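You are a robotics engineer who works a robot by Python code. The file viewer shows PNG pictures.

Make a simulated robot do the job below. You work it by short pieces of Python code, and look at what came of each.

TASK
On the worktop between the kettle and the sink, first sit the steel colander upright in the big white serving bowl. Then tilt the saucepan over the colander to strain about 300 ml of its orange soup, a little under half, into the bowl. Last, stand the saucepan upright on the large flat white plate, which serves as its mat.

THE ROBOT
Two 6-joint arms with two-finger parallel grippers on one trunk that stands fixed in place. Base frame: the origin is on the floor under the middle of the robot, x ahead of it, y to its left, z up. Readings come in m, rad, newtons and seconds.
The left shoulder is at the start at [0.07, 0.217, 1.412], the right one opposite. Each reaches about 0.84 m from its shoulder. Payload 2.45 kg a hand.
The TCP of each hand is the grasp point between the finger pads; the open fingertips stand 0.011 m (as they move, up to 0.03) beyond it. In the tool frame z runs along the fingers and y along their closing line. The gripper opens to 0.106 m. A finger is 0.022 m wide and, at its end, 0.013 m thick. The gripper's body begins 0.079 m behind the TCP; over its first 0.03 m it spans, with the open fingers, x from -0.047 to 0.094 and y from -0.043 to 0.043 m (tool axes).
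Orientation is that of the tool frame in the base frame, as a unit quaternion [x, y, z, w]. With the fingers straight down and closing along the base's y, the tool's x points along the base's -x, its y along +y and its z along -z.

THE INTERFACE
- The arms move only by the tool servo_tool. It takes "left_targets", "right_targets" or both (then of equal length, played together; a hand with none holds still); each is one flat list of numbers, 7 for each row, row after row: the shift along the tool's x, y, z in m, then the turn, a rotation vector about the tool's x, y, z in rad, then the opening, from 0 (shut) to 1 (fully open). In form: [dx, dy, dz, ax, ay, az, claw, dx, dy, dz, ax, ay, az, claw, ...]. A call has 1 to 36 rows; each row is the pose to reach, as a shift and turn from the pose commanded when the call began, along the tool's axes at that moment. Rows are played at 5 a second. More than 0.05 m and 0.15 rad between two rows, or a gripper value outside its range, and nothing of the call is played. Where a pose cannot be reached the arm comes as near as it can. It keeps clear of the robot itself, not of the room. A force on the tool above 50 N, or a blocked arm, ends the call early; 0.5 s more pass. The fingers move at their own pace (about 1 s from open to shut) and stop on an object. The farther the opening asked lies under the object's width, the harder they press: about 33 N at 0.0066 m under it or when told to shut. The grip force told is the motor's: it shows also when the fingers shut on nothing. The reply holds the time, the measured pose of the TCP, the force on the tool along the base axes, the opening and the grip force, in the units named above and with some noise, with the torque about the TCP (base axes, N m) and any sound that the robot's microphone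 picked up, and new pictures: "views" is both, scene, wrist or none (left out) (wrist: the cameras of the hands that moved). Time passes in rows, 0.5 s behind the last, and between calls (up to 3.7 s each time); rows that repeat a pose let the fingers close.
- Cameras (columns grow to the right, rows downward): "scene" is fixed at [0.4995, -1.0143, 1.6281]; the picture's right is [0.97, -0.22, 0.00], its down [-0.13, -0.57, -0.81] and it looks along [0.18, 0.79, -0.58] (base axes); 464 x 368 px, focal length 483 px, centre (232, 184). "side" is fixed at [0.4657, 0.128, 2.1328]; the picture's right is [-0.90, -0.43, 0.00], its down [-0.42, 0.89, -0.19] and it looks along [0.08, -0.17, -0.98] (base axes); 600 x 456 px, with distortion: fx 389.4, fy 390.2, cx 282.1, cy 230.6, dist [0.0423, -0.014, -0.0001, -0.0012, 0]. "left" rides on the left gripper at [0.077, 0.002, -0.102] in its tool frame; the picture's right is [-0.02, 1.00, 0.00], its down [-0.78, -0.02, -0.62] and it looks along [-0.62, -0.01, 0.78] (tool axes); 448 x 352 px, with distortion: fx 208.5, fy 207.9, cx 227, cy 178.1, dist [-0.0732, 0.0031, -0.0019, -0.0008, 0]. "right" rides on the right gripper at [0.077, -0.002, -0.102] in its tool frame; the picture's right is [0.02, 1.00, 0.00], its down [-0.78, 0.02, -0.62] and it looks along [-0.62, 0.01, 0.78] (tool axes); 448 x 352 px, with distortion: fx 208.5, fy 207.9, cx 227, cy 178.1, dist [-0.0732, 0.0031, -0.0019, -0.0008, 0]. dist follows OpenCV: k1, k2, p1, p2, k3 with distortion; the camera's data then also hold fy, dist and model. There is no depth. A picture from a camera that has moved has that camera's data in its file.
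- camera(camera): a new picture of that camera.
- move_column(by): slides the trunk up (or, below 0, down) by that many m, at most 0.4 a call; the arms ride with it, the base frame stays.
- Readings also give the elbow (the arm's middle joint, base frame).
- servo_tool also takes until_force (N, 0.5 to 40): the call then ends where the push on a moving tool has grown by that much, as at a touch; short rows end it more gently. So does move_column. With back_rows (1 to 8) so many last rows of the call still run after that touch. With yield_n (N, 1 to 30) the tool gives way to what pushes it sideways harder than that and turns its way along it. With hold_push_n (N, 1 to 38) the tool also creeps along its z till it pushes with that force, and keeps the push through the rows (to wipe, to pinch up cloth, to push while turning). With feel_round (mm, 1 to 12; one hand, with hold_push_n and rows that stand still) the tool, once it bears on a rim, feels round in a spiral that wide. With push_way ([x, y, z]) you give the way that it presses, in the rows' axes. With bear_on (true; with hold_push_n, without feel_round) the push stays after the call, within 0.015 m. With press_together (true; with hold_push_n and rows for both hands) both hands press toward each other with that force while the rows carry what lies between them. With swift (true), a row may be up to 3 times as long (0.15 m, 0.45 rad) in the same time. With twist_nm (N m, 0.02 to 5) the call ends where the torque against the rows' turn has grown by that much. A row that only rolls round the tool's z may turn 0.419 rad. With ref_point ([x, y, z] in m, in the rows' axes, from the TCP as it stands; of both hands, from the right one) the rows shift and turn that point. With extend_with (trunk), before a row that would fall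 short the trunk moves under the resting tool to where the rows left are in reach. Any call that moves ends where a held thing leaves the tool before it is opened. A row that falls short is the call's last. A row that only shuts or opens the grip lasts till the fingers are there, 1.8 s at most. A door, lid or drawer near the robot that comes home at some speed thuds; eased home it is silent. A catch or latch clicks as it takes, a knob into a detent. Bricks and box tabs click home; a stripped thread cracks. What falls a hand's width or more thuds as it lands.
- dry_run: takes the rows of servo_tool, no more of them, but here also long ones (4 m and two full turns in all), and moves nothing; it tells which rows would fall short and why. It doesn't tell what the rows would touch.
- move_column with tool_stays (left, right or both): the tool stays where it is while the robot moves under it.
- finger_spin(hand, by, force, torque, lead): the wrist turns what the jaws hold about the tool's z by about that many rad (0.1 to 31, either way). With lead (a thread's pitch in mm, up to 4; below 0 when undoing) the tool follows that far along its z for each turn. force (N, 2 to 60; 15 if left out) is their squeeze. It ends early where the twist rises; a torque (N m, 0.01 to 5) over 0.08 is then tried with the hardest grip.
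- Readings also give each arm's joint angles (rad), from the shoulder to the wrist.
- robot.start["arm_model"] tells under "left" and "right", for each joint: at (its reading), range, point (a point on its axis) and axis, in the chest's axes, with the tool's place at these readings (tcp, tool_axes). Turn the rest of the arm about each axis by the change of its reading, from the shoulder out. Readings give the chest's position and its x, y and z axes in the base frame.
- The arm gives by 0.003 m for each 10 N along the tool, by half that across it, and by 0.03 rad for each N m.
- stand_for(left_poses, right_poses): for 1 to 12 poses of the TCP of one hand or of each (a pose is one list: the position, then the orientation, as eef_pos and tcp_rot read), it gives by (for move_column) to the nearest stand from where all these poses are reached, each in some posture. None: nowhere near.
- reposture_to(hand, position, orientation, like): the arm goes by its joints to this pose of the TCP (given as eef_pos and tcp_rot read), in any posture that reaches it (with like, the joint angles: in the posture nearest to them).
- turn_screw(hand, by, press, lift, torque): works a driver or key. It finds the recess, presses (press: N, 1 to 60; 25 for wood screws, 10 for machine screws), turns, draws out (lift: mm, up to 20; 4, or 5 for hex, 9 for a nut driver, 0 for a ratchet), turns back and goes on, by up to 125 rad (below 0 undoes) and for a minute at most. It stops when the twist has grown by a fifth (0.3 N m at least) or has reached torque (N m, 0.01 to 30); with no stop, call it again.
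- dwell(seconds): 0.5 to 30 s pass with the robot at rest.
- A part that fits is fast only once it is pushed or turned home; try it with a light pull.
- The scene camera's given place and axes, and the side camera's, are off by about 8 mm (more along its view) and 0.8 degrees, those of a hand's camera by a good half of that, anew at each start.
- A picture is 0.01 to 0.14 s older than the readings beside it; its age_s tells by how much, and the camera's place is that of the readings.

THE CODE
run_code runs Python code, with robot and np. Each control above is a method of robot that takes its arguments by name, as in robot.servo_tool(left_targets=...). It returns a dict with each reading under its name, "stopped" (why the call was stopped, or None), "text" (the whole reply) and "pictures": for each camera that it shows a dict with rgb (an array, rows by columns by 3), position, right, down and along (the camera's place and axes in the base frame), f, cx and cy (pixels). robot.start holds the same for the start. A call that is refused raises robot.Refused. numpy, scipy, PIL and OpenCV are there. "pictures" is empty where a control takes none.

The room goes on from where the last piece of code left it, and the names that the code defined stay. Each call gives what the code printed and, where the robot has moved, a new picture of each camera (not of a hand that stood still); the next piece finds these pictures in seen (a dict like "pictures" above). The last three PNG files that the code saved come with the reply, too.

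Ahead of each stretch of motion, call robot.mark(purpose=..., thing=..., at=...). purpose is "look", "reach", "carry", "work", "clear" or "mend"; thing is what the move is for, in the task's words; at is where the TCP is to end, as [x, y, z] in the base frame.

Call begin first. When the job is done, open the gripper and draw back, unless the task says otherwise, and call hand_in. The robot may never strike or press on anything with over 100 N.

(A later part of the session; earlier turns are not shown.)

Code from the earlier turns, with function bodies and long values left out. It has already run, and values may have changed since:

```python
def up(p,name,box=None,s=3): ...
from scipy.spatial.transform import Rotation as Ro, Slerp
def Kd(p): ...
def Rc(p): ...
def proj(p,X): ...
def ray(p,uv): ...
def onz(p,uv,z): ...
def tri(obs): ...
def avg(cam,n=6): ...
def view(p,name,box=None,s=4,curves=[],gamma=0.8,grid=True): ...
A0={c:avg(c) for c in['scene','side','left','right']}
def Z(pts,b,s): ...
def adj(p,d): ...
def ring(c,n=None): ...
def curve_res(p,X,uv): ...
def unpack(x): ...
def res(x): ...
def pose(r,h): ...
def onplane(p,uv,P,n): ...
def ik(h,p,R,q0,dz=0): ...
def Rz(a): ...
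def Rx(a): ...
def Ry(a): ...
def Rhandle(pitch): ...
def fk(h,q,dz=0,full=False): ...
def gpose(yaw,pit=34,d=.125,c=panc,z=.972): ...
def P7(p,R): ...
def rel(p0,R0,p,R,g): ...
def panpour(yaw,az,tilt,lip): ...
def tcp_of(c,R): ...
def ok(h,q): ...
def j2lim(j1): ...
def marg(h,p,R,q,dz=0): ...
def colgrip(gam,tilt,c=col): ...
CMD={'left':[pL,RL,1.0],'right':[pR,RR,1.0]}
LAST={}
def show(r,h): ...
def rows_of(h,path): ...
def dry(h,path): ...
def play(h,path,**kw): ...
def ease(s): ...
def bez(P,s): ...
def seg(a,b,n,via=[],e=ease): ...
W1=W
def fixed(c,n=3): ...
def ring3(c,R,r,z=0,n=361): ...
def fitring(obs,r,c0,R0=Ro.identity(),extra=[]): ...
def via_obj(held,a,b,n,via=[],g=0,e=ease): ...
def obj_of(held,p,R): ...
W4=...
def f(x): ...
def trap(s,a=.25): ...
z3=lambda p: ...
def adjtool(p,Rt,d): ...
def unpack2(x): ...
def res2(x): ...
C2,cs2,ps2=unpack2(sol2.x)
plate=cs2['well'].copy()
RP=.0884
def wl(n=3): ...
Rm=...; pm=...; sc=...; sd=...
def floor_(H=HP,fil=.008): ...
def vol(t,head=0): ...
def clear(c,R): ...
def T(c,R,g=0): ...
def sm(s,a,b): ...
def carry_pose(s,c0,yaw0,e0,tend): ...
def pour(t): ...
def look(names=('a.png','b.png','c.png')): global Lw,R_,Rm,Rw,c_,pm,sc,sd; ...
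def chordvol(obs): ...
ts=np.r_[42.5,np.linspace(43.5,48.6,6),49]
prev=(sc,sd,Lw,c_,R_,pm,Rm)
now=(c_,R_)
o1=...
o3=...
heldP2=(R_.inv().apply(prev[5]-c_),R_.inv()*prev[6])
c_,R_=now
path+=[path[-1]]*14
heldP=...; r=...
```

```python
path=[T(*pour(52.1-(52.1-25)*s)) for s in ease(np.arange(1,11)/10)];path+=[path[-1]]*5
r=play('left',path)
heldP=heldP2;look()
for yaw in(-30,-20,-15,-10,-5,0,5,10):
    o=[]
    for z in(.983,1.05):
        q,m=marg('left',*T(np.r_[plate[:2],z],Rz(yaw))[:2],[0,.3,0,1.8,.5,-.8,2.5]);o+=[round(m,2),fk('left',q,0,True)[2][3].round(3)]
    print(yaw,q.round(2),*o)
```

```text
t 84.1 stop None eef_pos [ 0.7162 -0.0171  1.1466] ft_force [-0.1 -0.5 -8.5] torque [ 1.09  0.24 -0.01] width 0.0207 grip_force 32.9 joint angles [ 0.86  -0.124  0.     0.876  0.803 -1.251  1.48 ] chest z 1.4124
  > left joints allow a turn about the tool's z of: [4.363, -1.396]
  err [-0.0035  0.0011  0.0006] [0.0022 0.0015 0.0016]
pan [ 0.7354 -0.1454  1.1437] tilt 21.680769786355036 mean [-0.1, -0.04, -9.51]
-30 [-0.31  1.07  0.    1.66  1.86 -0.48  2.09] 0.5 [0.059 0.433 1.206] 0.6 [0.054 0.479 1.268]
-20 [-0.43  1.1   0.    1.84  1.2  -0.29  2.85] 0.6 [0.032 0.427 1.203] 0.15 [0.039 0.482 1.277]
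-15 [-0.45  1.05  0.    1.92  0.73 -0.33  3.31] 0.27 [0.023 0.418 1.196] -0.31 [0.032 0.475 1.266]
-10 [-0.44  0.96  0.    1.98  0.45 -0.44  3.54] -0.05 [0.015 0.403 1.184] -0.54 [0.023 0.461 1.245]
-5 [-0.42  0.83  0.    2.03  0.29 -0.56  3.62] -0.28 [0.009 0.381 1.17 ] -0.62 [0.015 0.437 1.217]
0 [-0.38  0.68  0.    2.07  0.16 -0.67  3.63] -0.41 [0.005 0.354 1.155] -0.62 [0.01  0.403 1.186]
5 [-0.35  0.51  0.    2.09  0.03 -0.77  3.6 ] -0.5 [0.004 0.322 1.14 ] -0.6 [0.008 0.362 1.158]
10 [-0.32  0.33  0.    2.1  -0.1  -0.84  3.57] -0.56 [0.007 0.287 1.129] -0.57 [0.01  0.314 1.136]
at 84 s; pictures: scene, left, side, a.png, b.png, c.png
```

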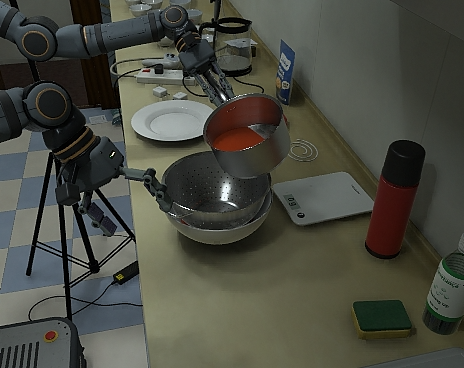

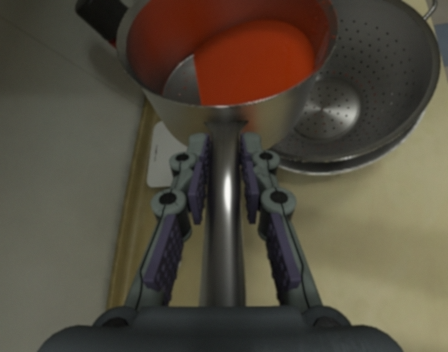

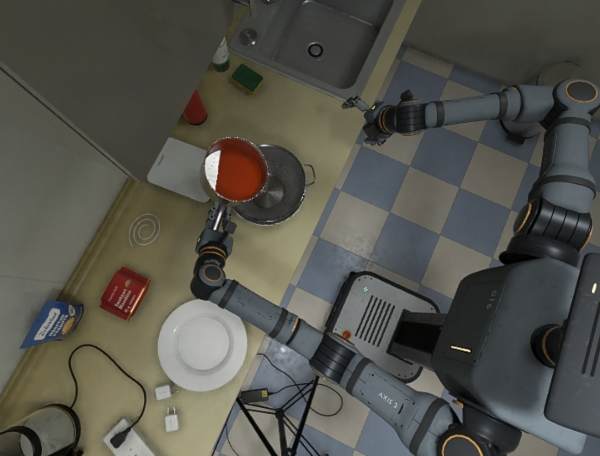

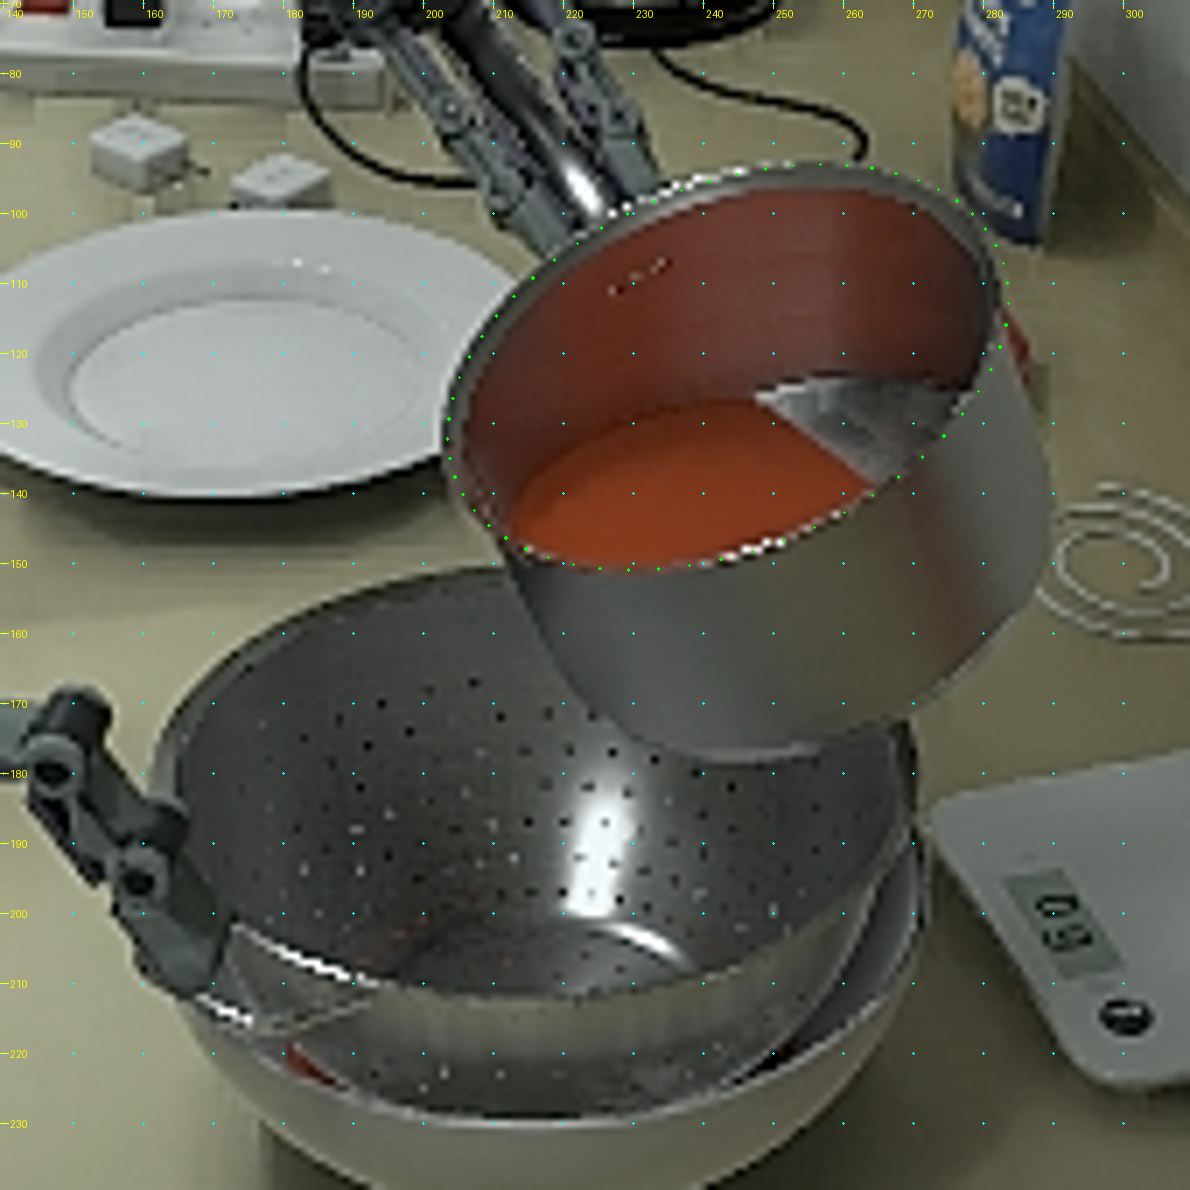

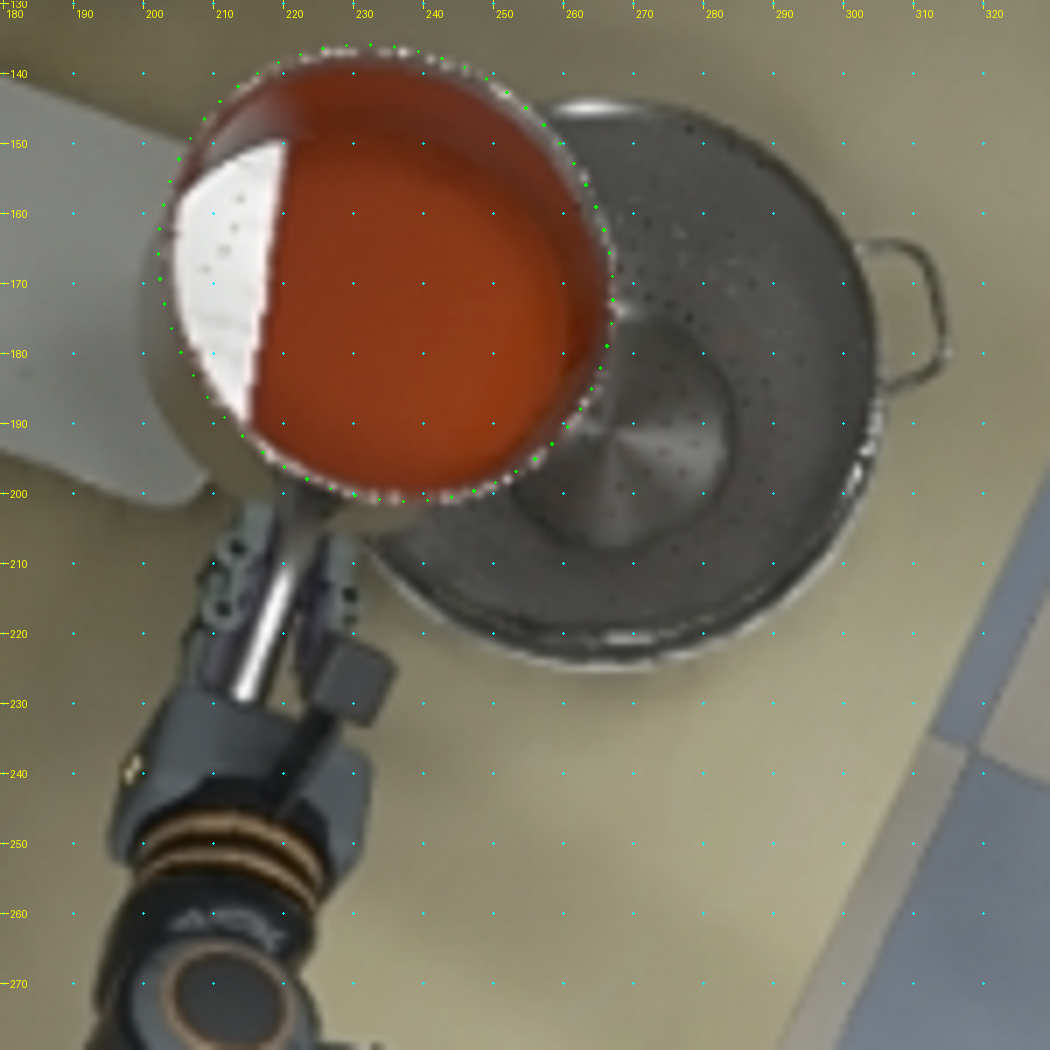

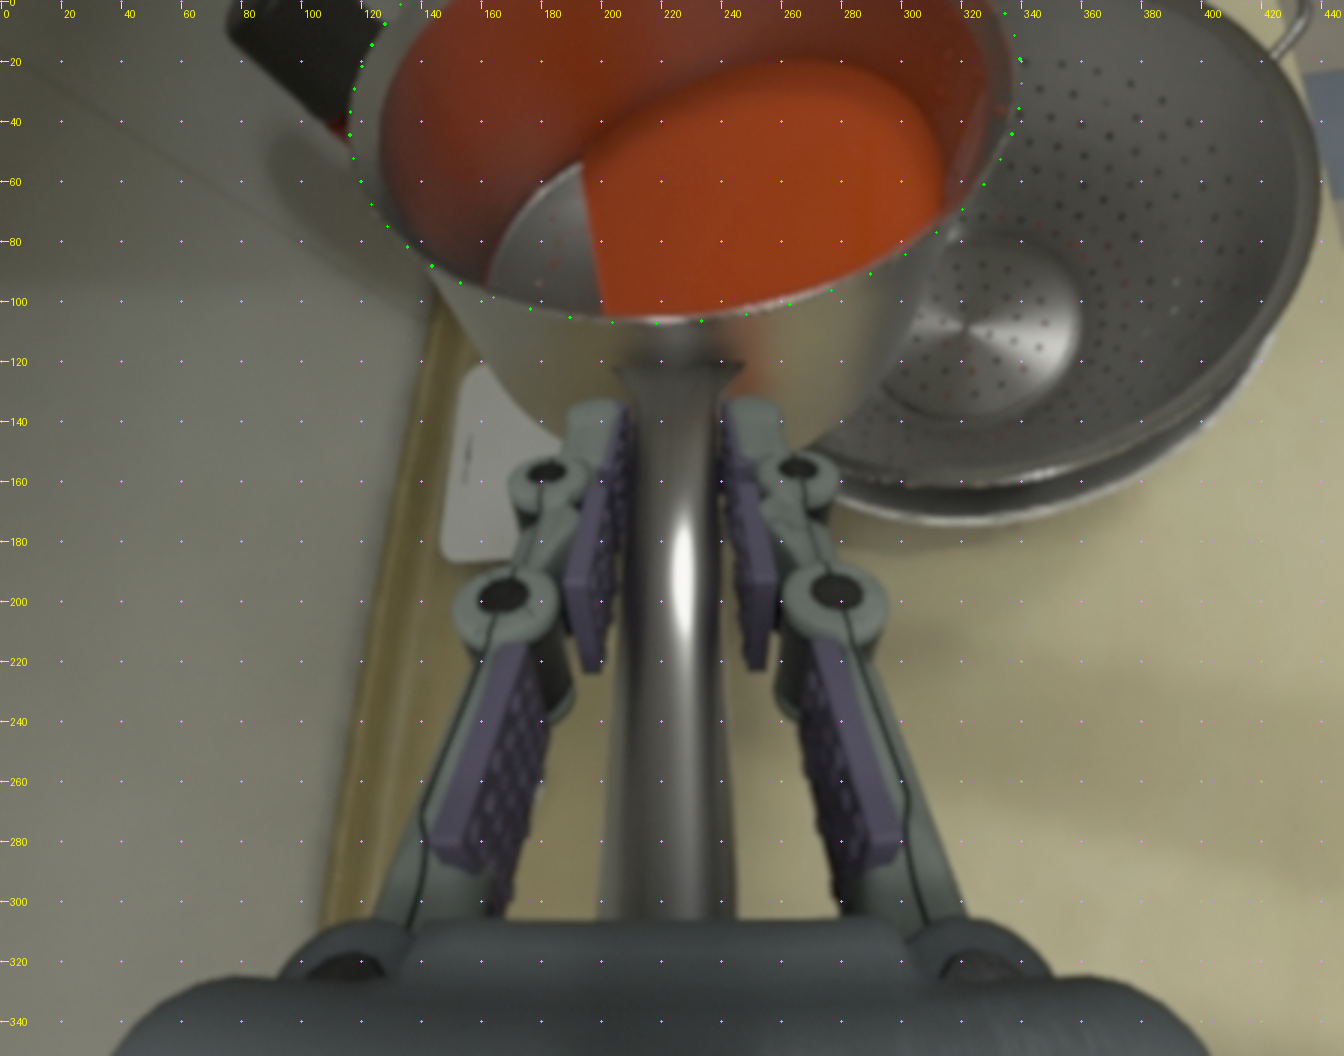

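```python
chordvol([(Lw,z3([(584,185),(603,305)])),(sd,Z([(284,160),(251,410)],(180,130),7)),(sc,Z([(770,408),(870,480)],(140,70),7))])
pole=lambda x,y:np.array([[x,y,z] for z in np.arange(0,2.0,.05)])
cur=[(pole(.23,.557),'lime')]
view(sd,'a.png',(220,330,400,456),7,cur);view(sc,'b.png',(0,0,140,300),4,cur,gamma=.6);view(W4,'c.png',(340,170,448,352),6,cur)
```

```text
level vs lip [-0.0342 -0.0345] [357, 351]
level vs lip [-0.0351 -0.0374] [342, 302]
level vs lip [-0.0363 -0.0352] [320, 338]
at 84 s; pictures: a.png, b.png, c.png
```

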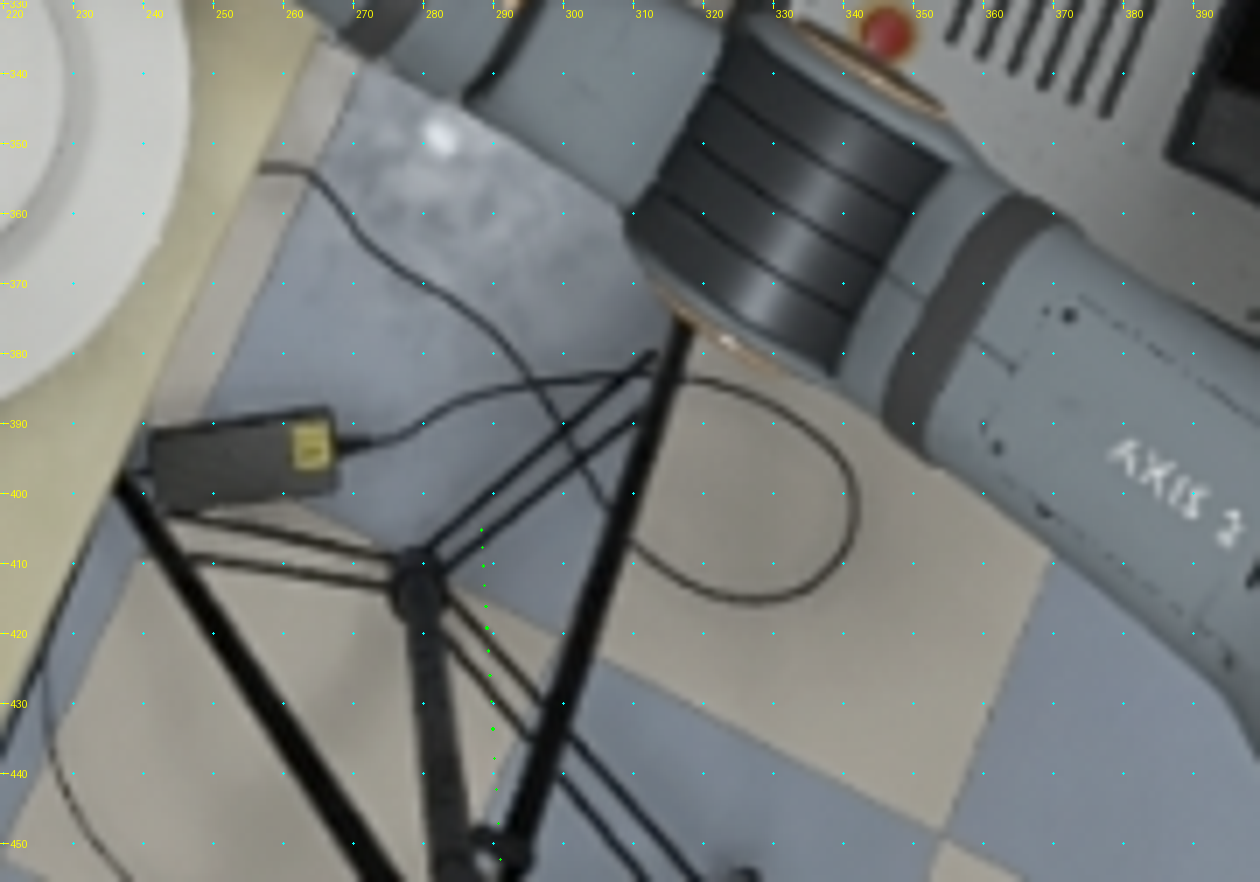

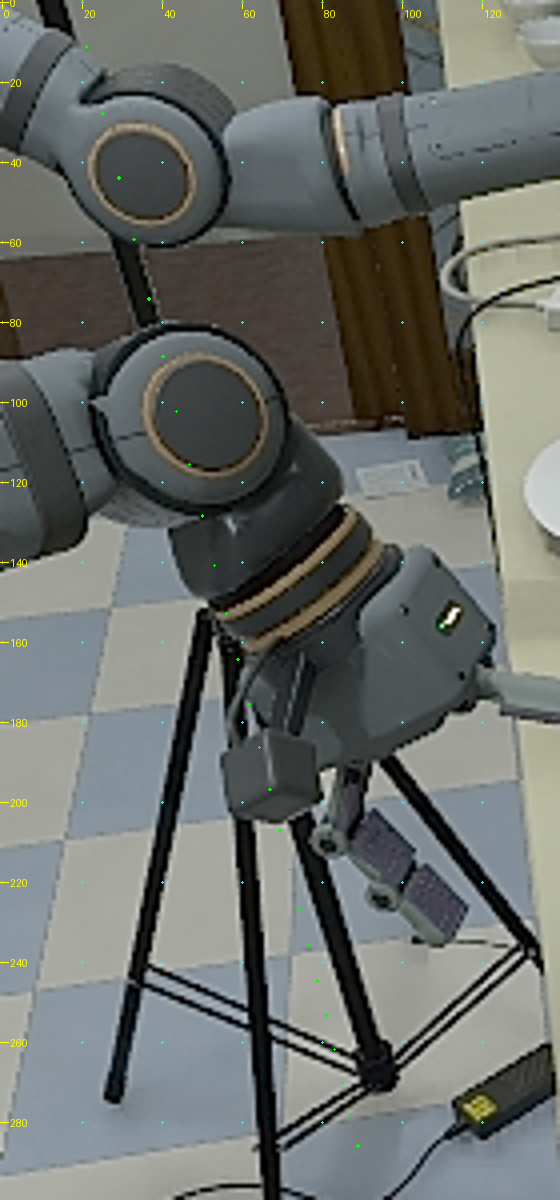

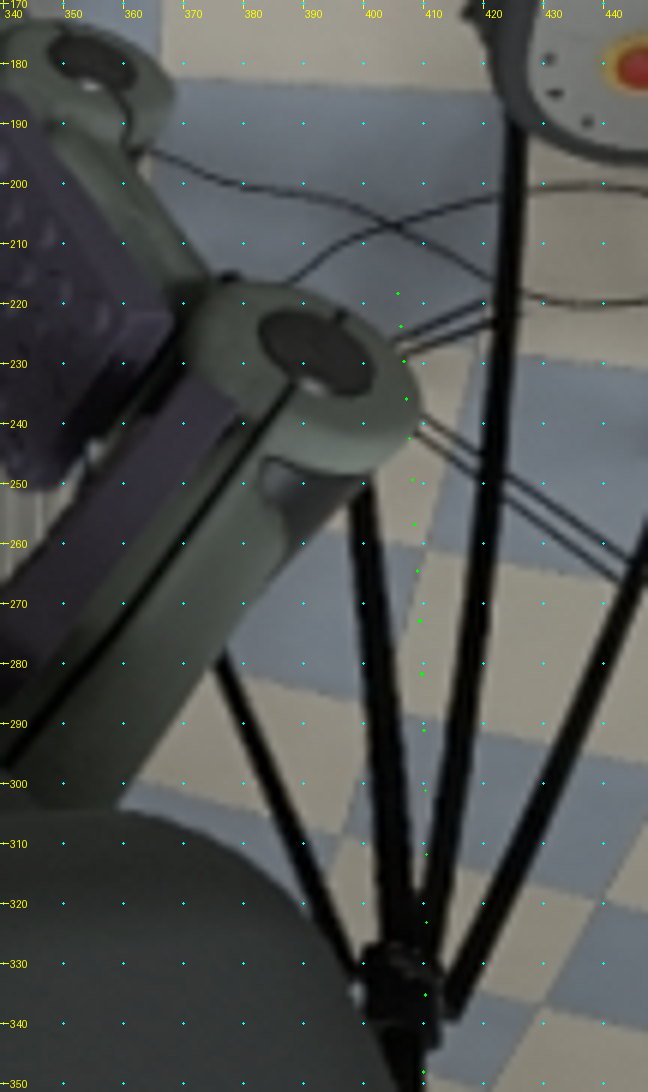

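```python
h0,e_=tri([(sd,np.array([279.3,414])),(sc,np.array([94,266.]))]);print(h0,e_)
h1,e_=tri([(W4,np.array([406,334.])),(sc,np.array([59,156.])),(W1,np.array([420,334.]))]);print(h1,e_)
dp=(h1-h0)/(h1-h0)[2];PP=np.array([h0+dp*(z-h0[2]) for z in np.arange(.7,1.6,.01)]);print(PP[[30,40,50,60]],proj(sc,PP[[30,40,50,60]]))
def poledist(q):
    P=fk('left',q,0,True)[2];L=np.vstack([np.linspace(P[1],P[3],15),np.linspace(P[3],P[4],5),np.linspace(P[4],P[5],15)])
    return np.linalg.norm(L[:,None]-PP[None],axis=2).min()
a=obj_of(heldP,*CMD['left'][:2]);print(a[0],a[1].as_euler('ZYX',degrees=True))
YF=-22
cf=np.array([plate[0]+.002,plate[1]-.001,1.0])
def back_pose(s):
    c=bez([a[0],a[0]+[-.01,.08,.025],np.array([.70,.10,1.17]),np.r_[cf[0]+.01,cf[1]-.03,1.04],np.r_[cf[:2],1.03],cf],s)
    u=np.clip((c[1]-a[0][1])/(cf[1]-a[0][1]),0,1)
    e=a[1].as_euler('ZYX',degrees=True);k=(1-np.clip(s/.5,0,1))**1.5
    return c,Ro.from_euler('ZYX',[e[0]+(YF-e[0])*(1-(1-u)**2),e[1]*k,e[2]*k],degrees=True)
n=32;objp=[back_pose(s) for s in ease(np.arange(1,n+1)/n)]
q=np.array(LAST['r']['left_joint angles'])
for cc_,RR_ in objp:
    q,m=marg('left',*T(cc_,RR_)[:2],q);print(cc_,round(clear(cc_,RR_),3),q.round(2),round(m,3),round(poledist(q),3))
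path=[T(*o) for o in objp];dry('left',path)
```

```text
[0.2628 0.5959 0.0786] [array([-0.2, -0.1]), array([-0.3,  0.1])]
[0.2563 0.4806 0.7351] [array([ 0.6, -0.9]), array([ 1.7, -1.1]), array([1.5, 0.4])]
[[0.2537 0.4341 1.    ]
 [0.2527 0.4166 1.1   ]
 [0.2517 0.399  1.2   ]
 [0.2507 0.3815 1.3   ]] [[41.3075 89.5612]
 [32.5982 60.1931]
 [22.9299 27.5912]
 [12.135  -8.8096]]
[ 0.7387 -0.1465  1.1434] [-81.2739   2.9221  21.5385]
[ 0.7385 -0.1455  1.1437] 0.019 [ 0.88 -0.12  0.    0.83  0.81 -1.24  1.47] 0.19 0.183
[ 0.7382 -0.1425  1.1446] 0.019 [ 0.87 -0.12  0.    0.87  0.8  -1.25  1.5 ] 0.201 0.184
[ 0.7375 -0.1375  1.146 ] 0.02 [ 0.83 -0.12  0.    0.92  0.79 -1.26  1.54] 0.197 0.185
[ 0.7365 -0.13    1.1478] 0.021 [ 0.79 -0.11  0.    1.    0.77 -1.28  1.6 ] 0.192 0.186
[ 0.7351 -0.12    1.1498] 0.022 [ 0.74 -0.11  0.    1.09  0.76 -1.29  1.67] 0.187 0.187
[ 0.7331 -0.107   1.1517] 0.022 [ 0.69 -0.1   0.    1.2   0.74 -1.31  1.75] 0.183 0.189
[ 0.7306 -0.0909  1.1533] 0.023 [ 0.62 -0.08  0.    1.31  0.72 -1.32  1.84] 0.181 0.19
[ 0.7274 -0.0714  1.1541] 0.024 [ 0.55 -0.06  0.    1.42  0.7  -1.33  1.94] 0.18 0.192
[ 0.7235 -0.0486  1.1537] 0.024 [ 0.48 -0.04  0.    1.54  0.68 -1.33  2.05] 0.181 0.192
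[ 0.7188 -0.0225  1.1517] 0.024 [ 0.41 -0.    0.    1.64  0.67 -1.32  2.15] 0.192 0.187
[0.7134 0.0064 1.1479] 0.022 [ 0.33  0.05  0.    1.74  0.67 -1.29  2.26] 0.218 0.174
[0.7073 0.0377 1.1421] 0.029 [ 0.25  0.11  0.    1.82  0.68 -1.25  2.37] 0.269 0.155
[0.7007 0.0706 1.1342] 0.052 [ 0.17  0.19  0.    1.89  0.7  -1.19  2.48] 0.35 0.133
[0.6936 0.1043 1.1245] 0.081 [ 0.09  0.29  0.    1.93  0.73 -1.11  2.58] 0.424 0.108
[0.6864 0.1378 1.1133] 0.112 [ 0.02  0.4   0.    1.96  0.78 -1.01  2.67] 0.334 0.082
[0.6793 0.17   1.1011] 0.143 [-0.06  0.51  0.    1.96  0.82 -0.9   2.74] 0.261 0.058
[0.6724 0.2002 1.0884] 0.173 [-0.13  0.62  0.    1.96  0.86 -0.79  2.79] 0.211 0.037
[0.6661 0.2274 1.0758] 0.2 [-0.19  0.71  0.    1.94  0.91 -0.69  2.82] 0.185 0.02
[0.6604 0.2513 1.0638] 0.224 [-0.24  0.78  0.    1.91  0.97 -0.6   2.81] 0.188 0.006
[0.6554 0.2713 1.0527] 0.245 [-0.27  0.84  0.    1.87  1.04 -0.53  2.78] 0.221 0.011
[0.6513 0.2876 1.0429] 0.261 [-0.3   0.87  0.    1.83  1.12 -0.48  2.72] 0.279 0.021
[0.6481 0.3003 1.0345] 0.274 [-0.32  0.89  0.    1.8   1.2  -0.44  2.65] 0.349 0.028
[0.6456 0.3096 1.0273] 0.283 [-0.33  0.9   0.    1.77  1.27 -0.42  2.58] 0.419 0.033
[0.6438 0.3163 1.0212] 0.29 [-0.33  0.9   0.    1.74  1.33 -0.41  2.52] 0.481 0.036
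[0.6426 0.3206 1.0162] 0.295 [-0.33  0.89  0.    1.72  1.37 -0.41  2.47] 0.531 0.038
[0.6418 0.3234 1.012 ] 0.298 [-0.33  0.89  0.    1.71  1.39 -0.4   2.43] 0.57 0.039
[0.6414 0.3249 1.0084] 0.299 [-0.33  0.88  0.    1.69  1.41 -0.41  2.4 ] 0.598 0.039
[0.6411 0.3257 1.0055] 0.3 [-0.32  0.87  0.    1.68  1.42 -0.41  2.38] 0.617 0.038
[0.641  0.3261 1.0032] 0.301 [-0.32  0.86  0.    1.68  1.43 -0.41  2.37] 0.613 0.038
[0.641  0.3262 1.0014] 0.301 [-0.32  0.85  0.    1.67  1.43 -0.41  2.36] 0.61 0.037
[0.641  0.3262 1.0004] 0.301 [-0.31  0.85  0.    1.67  1.43 -0.41  2.35] 0.609 0.037
[0.641  0.3262 1.    ] 0.301 [-0.31  0.85  0.    1.67  1.43 -0.41  2.35] 0.608 0.037
n 32 max step 0.0312 0.097
every row is in reach
at 84 s; pictures: scene, side
```

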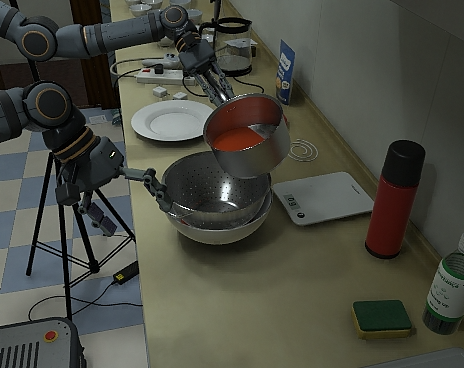

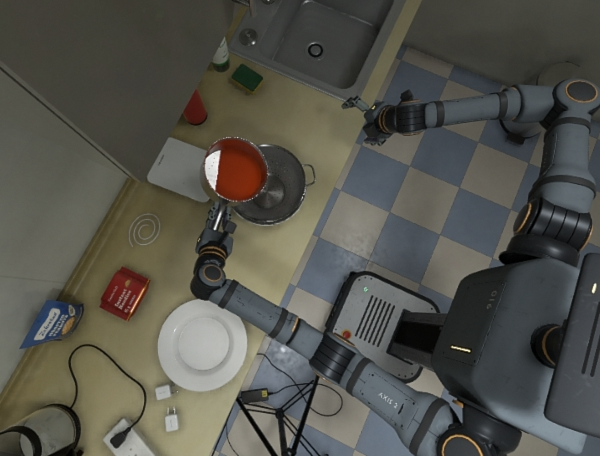

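```python
lines=[(sd,[(279.3,414),(284.3,455)]),(sc,[(94,266),(13,0)]),(W4,[(399.5,252),(407,351)]),(W1,[(394.5,226),(422,351)])]
N=[];dd=[]
for p,uv in lines:
    v=ray(p,uv);n_=np.cross(v[0],v[1]);n_/=np.linalg.norm(n_);N.append(n_);dd.append(n_@p['position'])
N=np.array(N);dd=np.array(dd);print(N)
for z in(.08,.7,1.1,1.3):
    print(z,np.linalg.solve(N[:2,:2],dd[:2]-N[:2,2]*z),np.linalg.lstsq(N[:,:2],dd-N[:,2]*z,rcond=None)[0])
print(proj(sd,PP[[0,30,50]]))
print('feet',onz(sd,[(323,358),(236,397)],0),onz(sc,[(28,275),(69,322),(137,243)],0))
print('knuckle',tri([(sd,np.array([292.5,451])),(sc,np.array([58,168.]))]))
view(A0['scene'],'a.png',(0,0,140,200),6,gamma=.6)
```

```text
[[0.8359 0.5474 0.0413]
 [0.9802 0.1919 0.0481]
 [0.9789 0.1952 0.0601]
 [0.9739 0.2198 0.0574]]
0.08 [0.2654 0.5896] [0.2756 0.5747]
0.7 [0.2351 0.5891] [0.2388 0.5838]
1.1 [0.2155 0.5887] [0.215  0.5897]
1.3 [0.2057 0.5886] [0.2032 0.5926]
[[293.0136 433.0709]
 [305.4786 450.2178]
 [318.4874 468.1378]]
feet [[0.1639 0.2729 0.    ]
 [0.4882 0.6366 0.    ]] [[-0.0406  0.6867  0.    ]
 [ 0.1504  0.3744  0.    ]
 [ 0.4585  0.7898  0.    ]]
knuckle (array([0.2242, 0.5551, 0.6361]), [array([0.1, 0.1]), array([0.1, 0. ])])
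at 84 s; pictures: a.png
```

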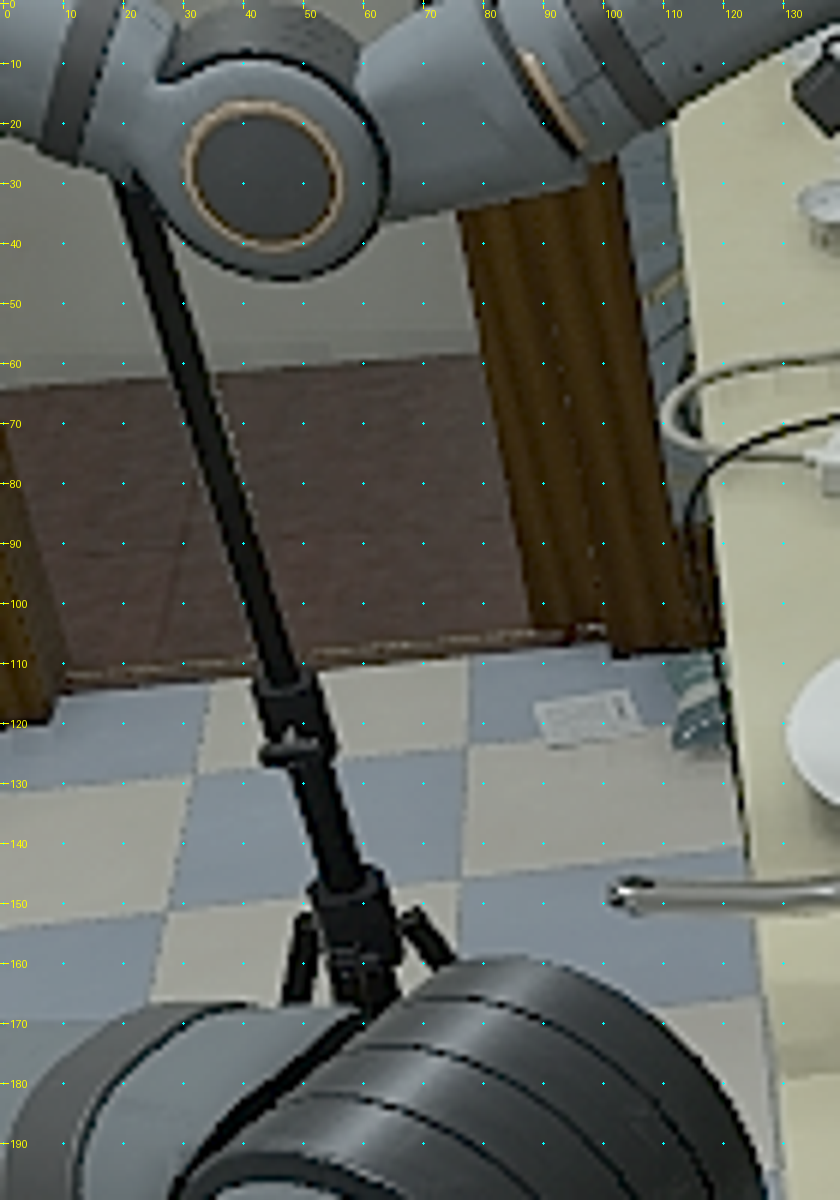

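```python
PP=np.array([[.2693-.049*z,.585,z] for z in np.arange(.7,1.6,.01)])
q=np.array(LAST['r']['left_joint angles']);pd_=[]
for o in objp:
    q,m=marg('left',*T(*o)[:2],q);pd_.append(poledist(q))
print(min(pd_))
if min(pd_)>.11:
    robot.mark(purpose='carry',thing='saucepan',at=T(np.r_[cf[:2],.984],Rz(YF))[0].tolist())
    r=play('left',path)
    sc=fixed('scene',3);sd=fixed('side',3);Lw=wl(3);pm,Rm=pose(r,'left');c_,R_=obj_of(heldP,pm,Rm);print(c_,R_.apply([0,0,1]))
    cur=[(ring3(c_,R_,RP,0,60),'lime'),(ring(cs2['plate'],80),'red')]
    view(sc,'a.png',(100,50,240,160),9,cur);view(sd,'b.png',(140,285,290,425),8,cur);view(Lw,'c.png',None,3,cur)
```

```text
0.13309554249191727
t 91.9 stop None eef_pos [0.5175 0.375  0.9957] ft_force [-0.2  1.  -9.1] torque [0.41 1.02 0.02] width 0.0207 grip_force 33.0 joint angles [-0.323  0.846  0.     1.677  1.421 -0.405  2.365] chest z 1.4103
  > left joints allow a turn about the tool's z of: [5.411, -0.524]
  err [-0.0029  0.0009 -0.0003] [-0.0047  0.0037  0.0035]
[0.6382 0.3276 0.9995] [0.0037 0.0047 1.    ]
at 92 s; pictures: scene, left, side, a.png, b.png, c.png
```

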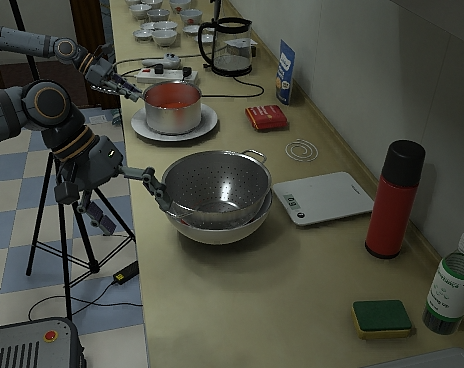

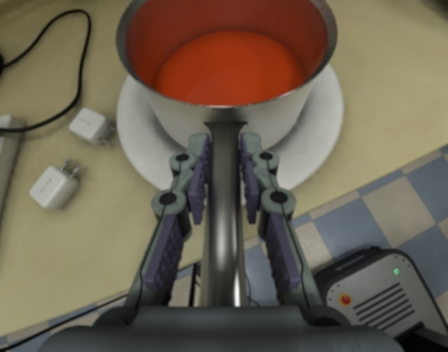

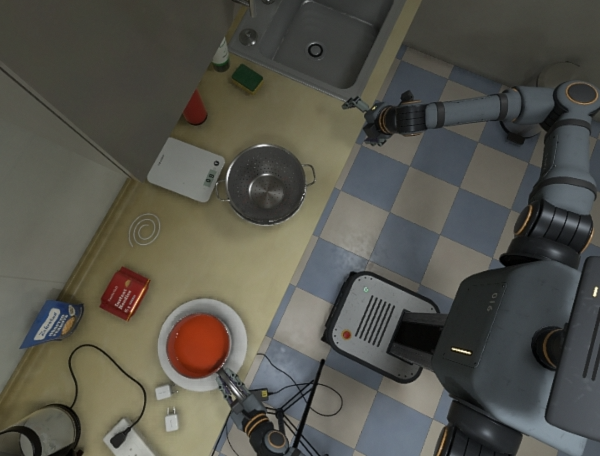

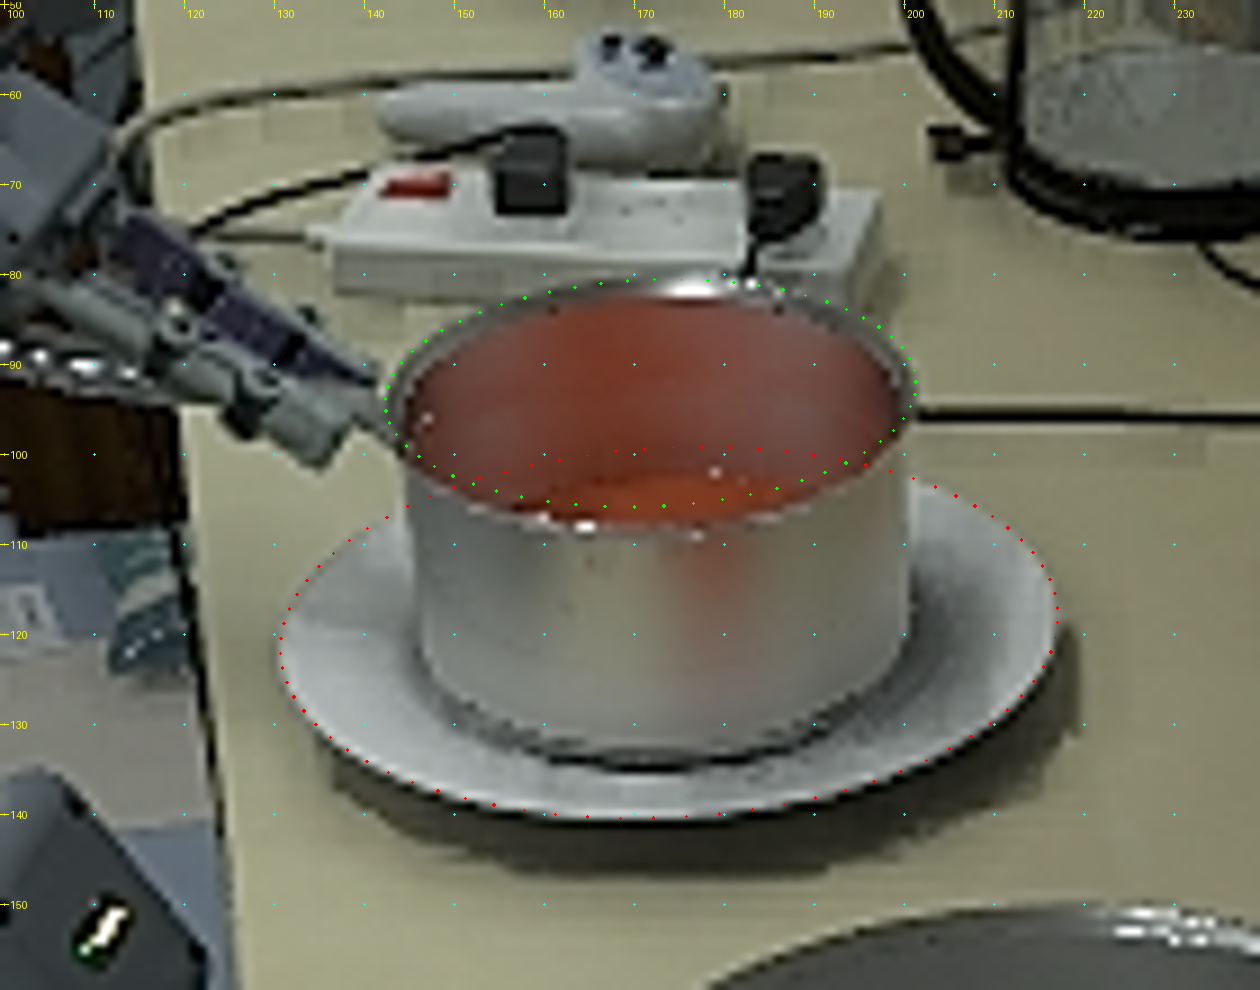

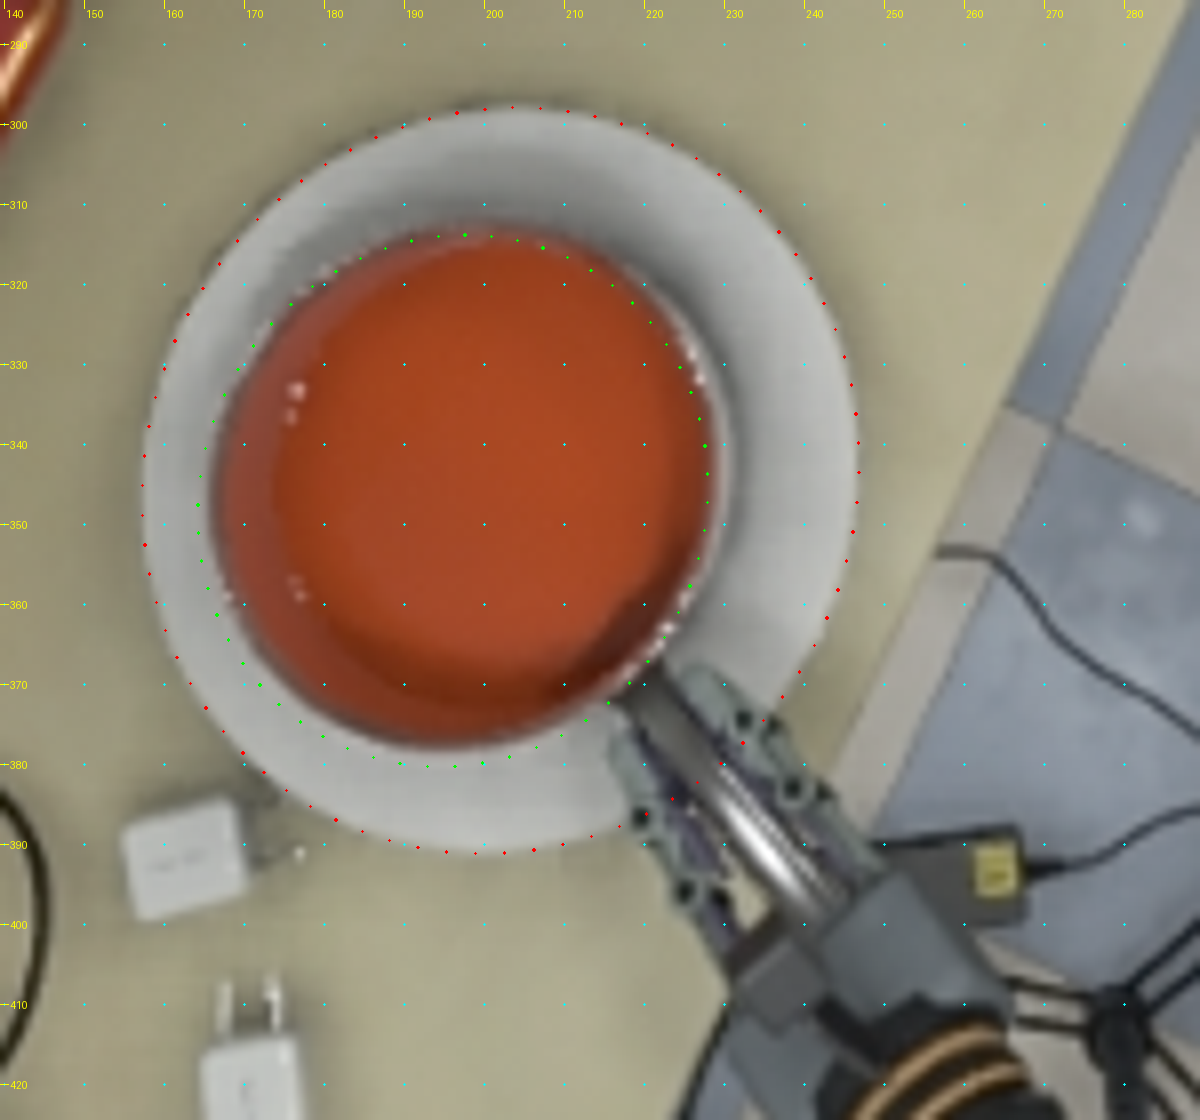

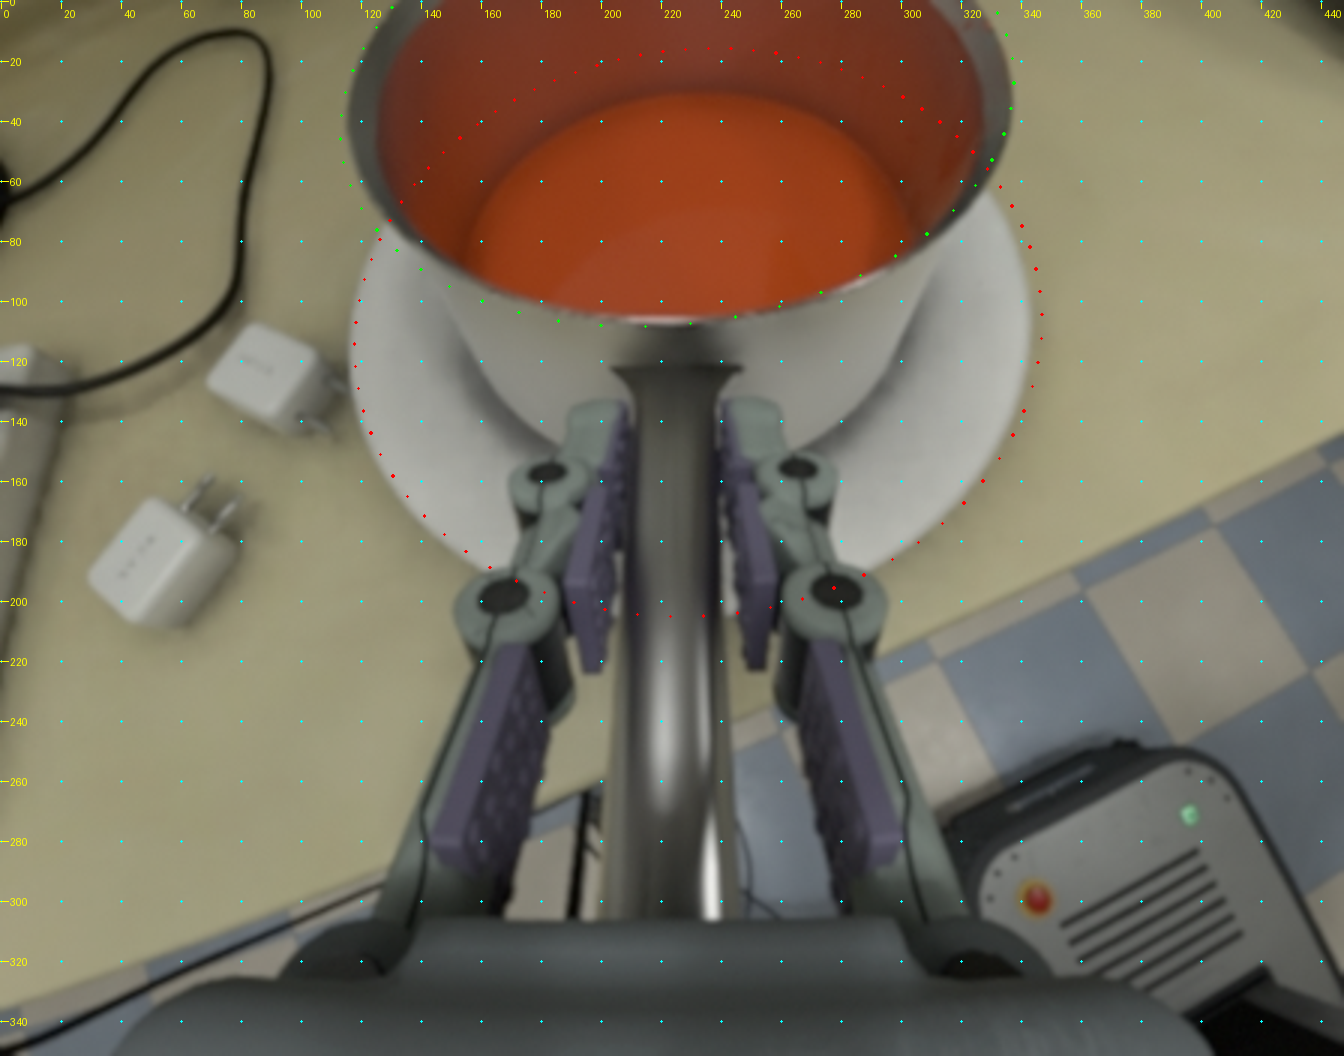

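```python
o1=(Lw,z3([(390,3),(355,60),(348,120),(366,187),(412,243),(490,292),(580,317),(660,324),(760,316),(850,290),(930,240),(990,170),(1013,90),(998,10)]))
o2=(sd,Z([(208,500),(235,375),(320,270),(470,219),(600,250),(685,335),(720,460),(690,600),(570,718),(440,750),(320,712),(235,615)],(140,285),8))
o3=(sc,Z([(387,410),(425,345),(520,295),(660,276),(790,292),(880,335),(917,400),(880,465),(780,516),(650,534),(530,519),(430,472)],(100,50),9))
cA,RA=fitring([o2,o3],RP,c_,R_);cB,RB=fitring([o1],RP,c_,R_)
pl,_=fitring([(Lw,z3([(380,228),(355,290),(348,360),(372,450),(425,525),(490,572),(870,570),(950,510),(1005,430),(1031,330),(1020,255),(995,200)]))],.134,cs2['plate'][:3],extra=[])
print('base',cA+RA.apply([0,0,-.089]),cB+RB.apply([0,0,-.089]),plate)
```

```text
c [0.6378 0.3205 0.999 ] n [ 0.0161 -0.0532  0.9985] rms 0.21762436020395343
c [0.6398 0.3242 0.9988] n [-0.0402 -0.0145  0.9991] rms 0.5052289727284944
c [0.6401 0.3302 0.9102] n [-0.0099 -0.0107  0.9999] rms 0.17265561953554537
base [0.6364 0.3252 0.9101] [0.6434 0.3255 0.9099] [0.639  0.3272 0.8929 0.077 ]
at 92 s; pictures: none, as the robot has not moved
```

```python
p0,R0,_=CMD['left'];basec=np.array([.639,.325,.910])
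rv=np.cross([-.006,-.035,1],[0,0,1]);path=[]
for i in range(1,13):
    k=min(1,i/3);Q=Ro.from_rotvec(rv*k)
    path.append((basec+Q.apply(p0-basec)+np.array([0,.003*k,-.002*i]),Q*R0,0))
r=play('left',path,until_force=6)
sc=fixed('scene',3);sd=fixed('side',3);Lw=wl(3)
cur=[(ring([plate[0],plate[1],.983,RP],60),'lime'),(ring(cs2['plate'],80),'red')]
view(sc,'a.png',(100,50,240,160),9,cur);view(sd,'b.png',(140,285,290,425),8,cur)
```

```text
t 94.7 stop stopped in row 12 (left hand): the force on the tool changed by as much as was asked; the commanded pose now lies on the row's line, as far along as the tool got eef_pos [0.5181 0.3813 0.9788] ft_force [ 0.2 -0.4 -3.8] torque [ 0.1   0.76 -0.03] width 0.0207 grip_force 33.0 joint angles [-0.288  0.794  0.     1.576  1.63  -0.429  2.131] chest z 1.41
  > left joints allow a turn about the tool's z of: [5.236, -0.698]
  > stopped in row 12 (left hand): the force on the tool changed by as much as was asked; the commanded pose now lies on the row's line, as far along as the tool got
  err [0. 0. 0.] [0. 0. 0.]
at 95 s; pictures: scene, left, side, a.png, b.png
```

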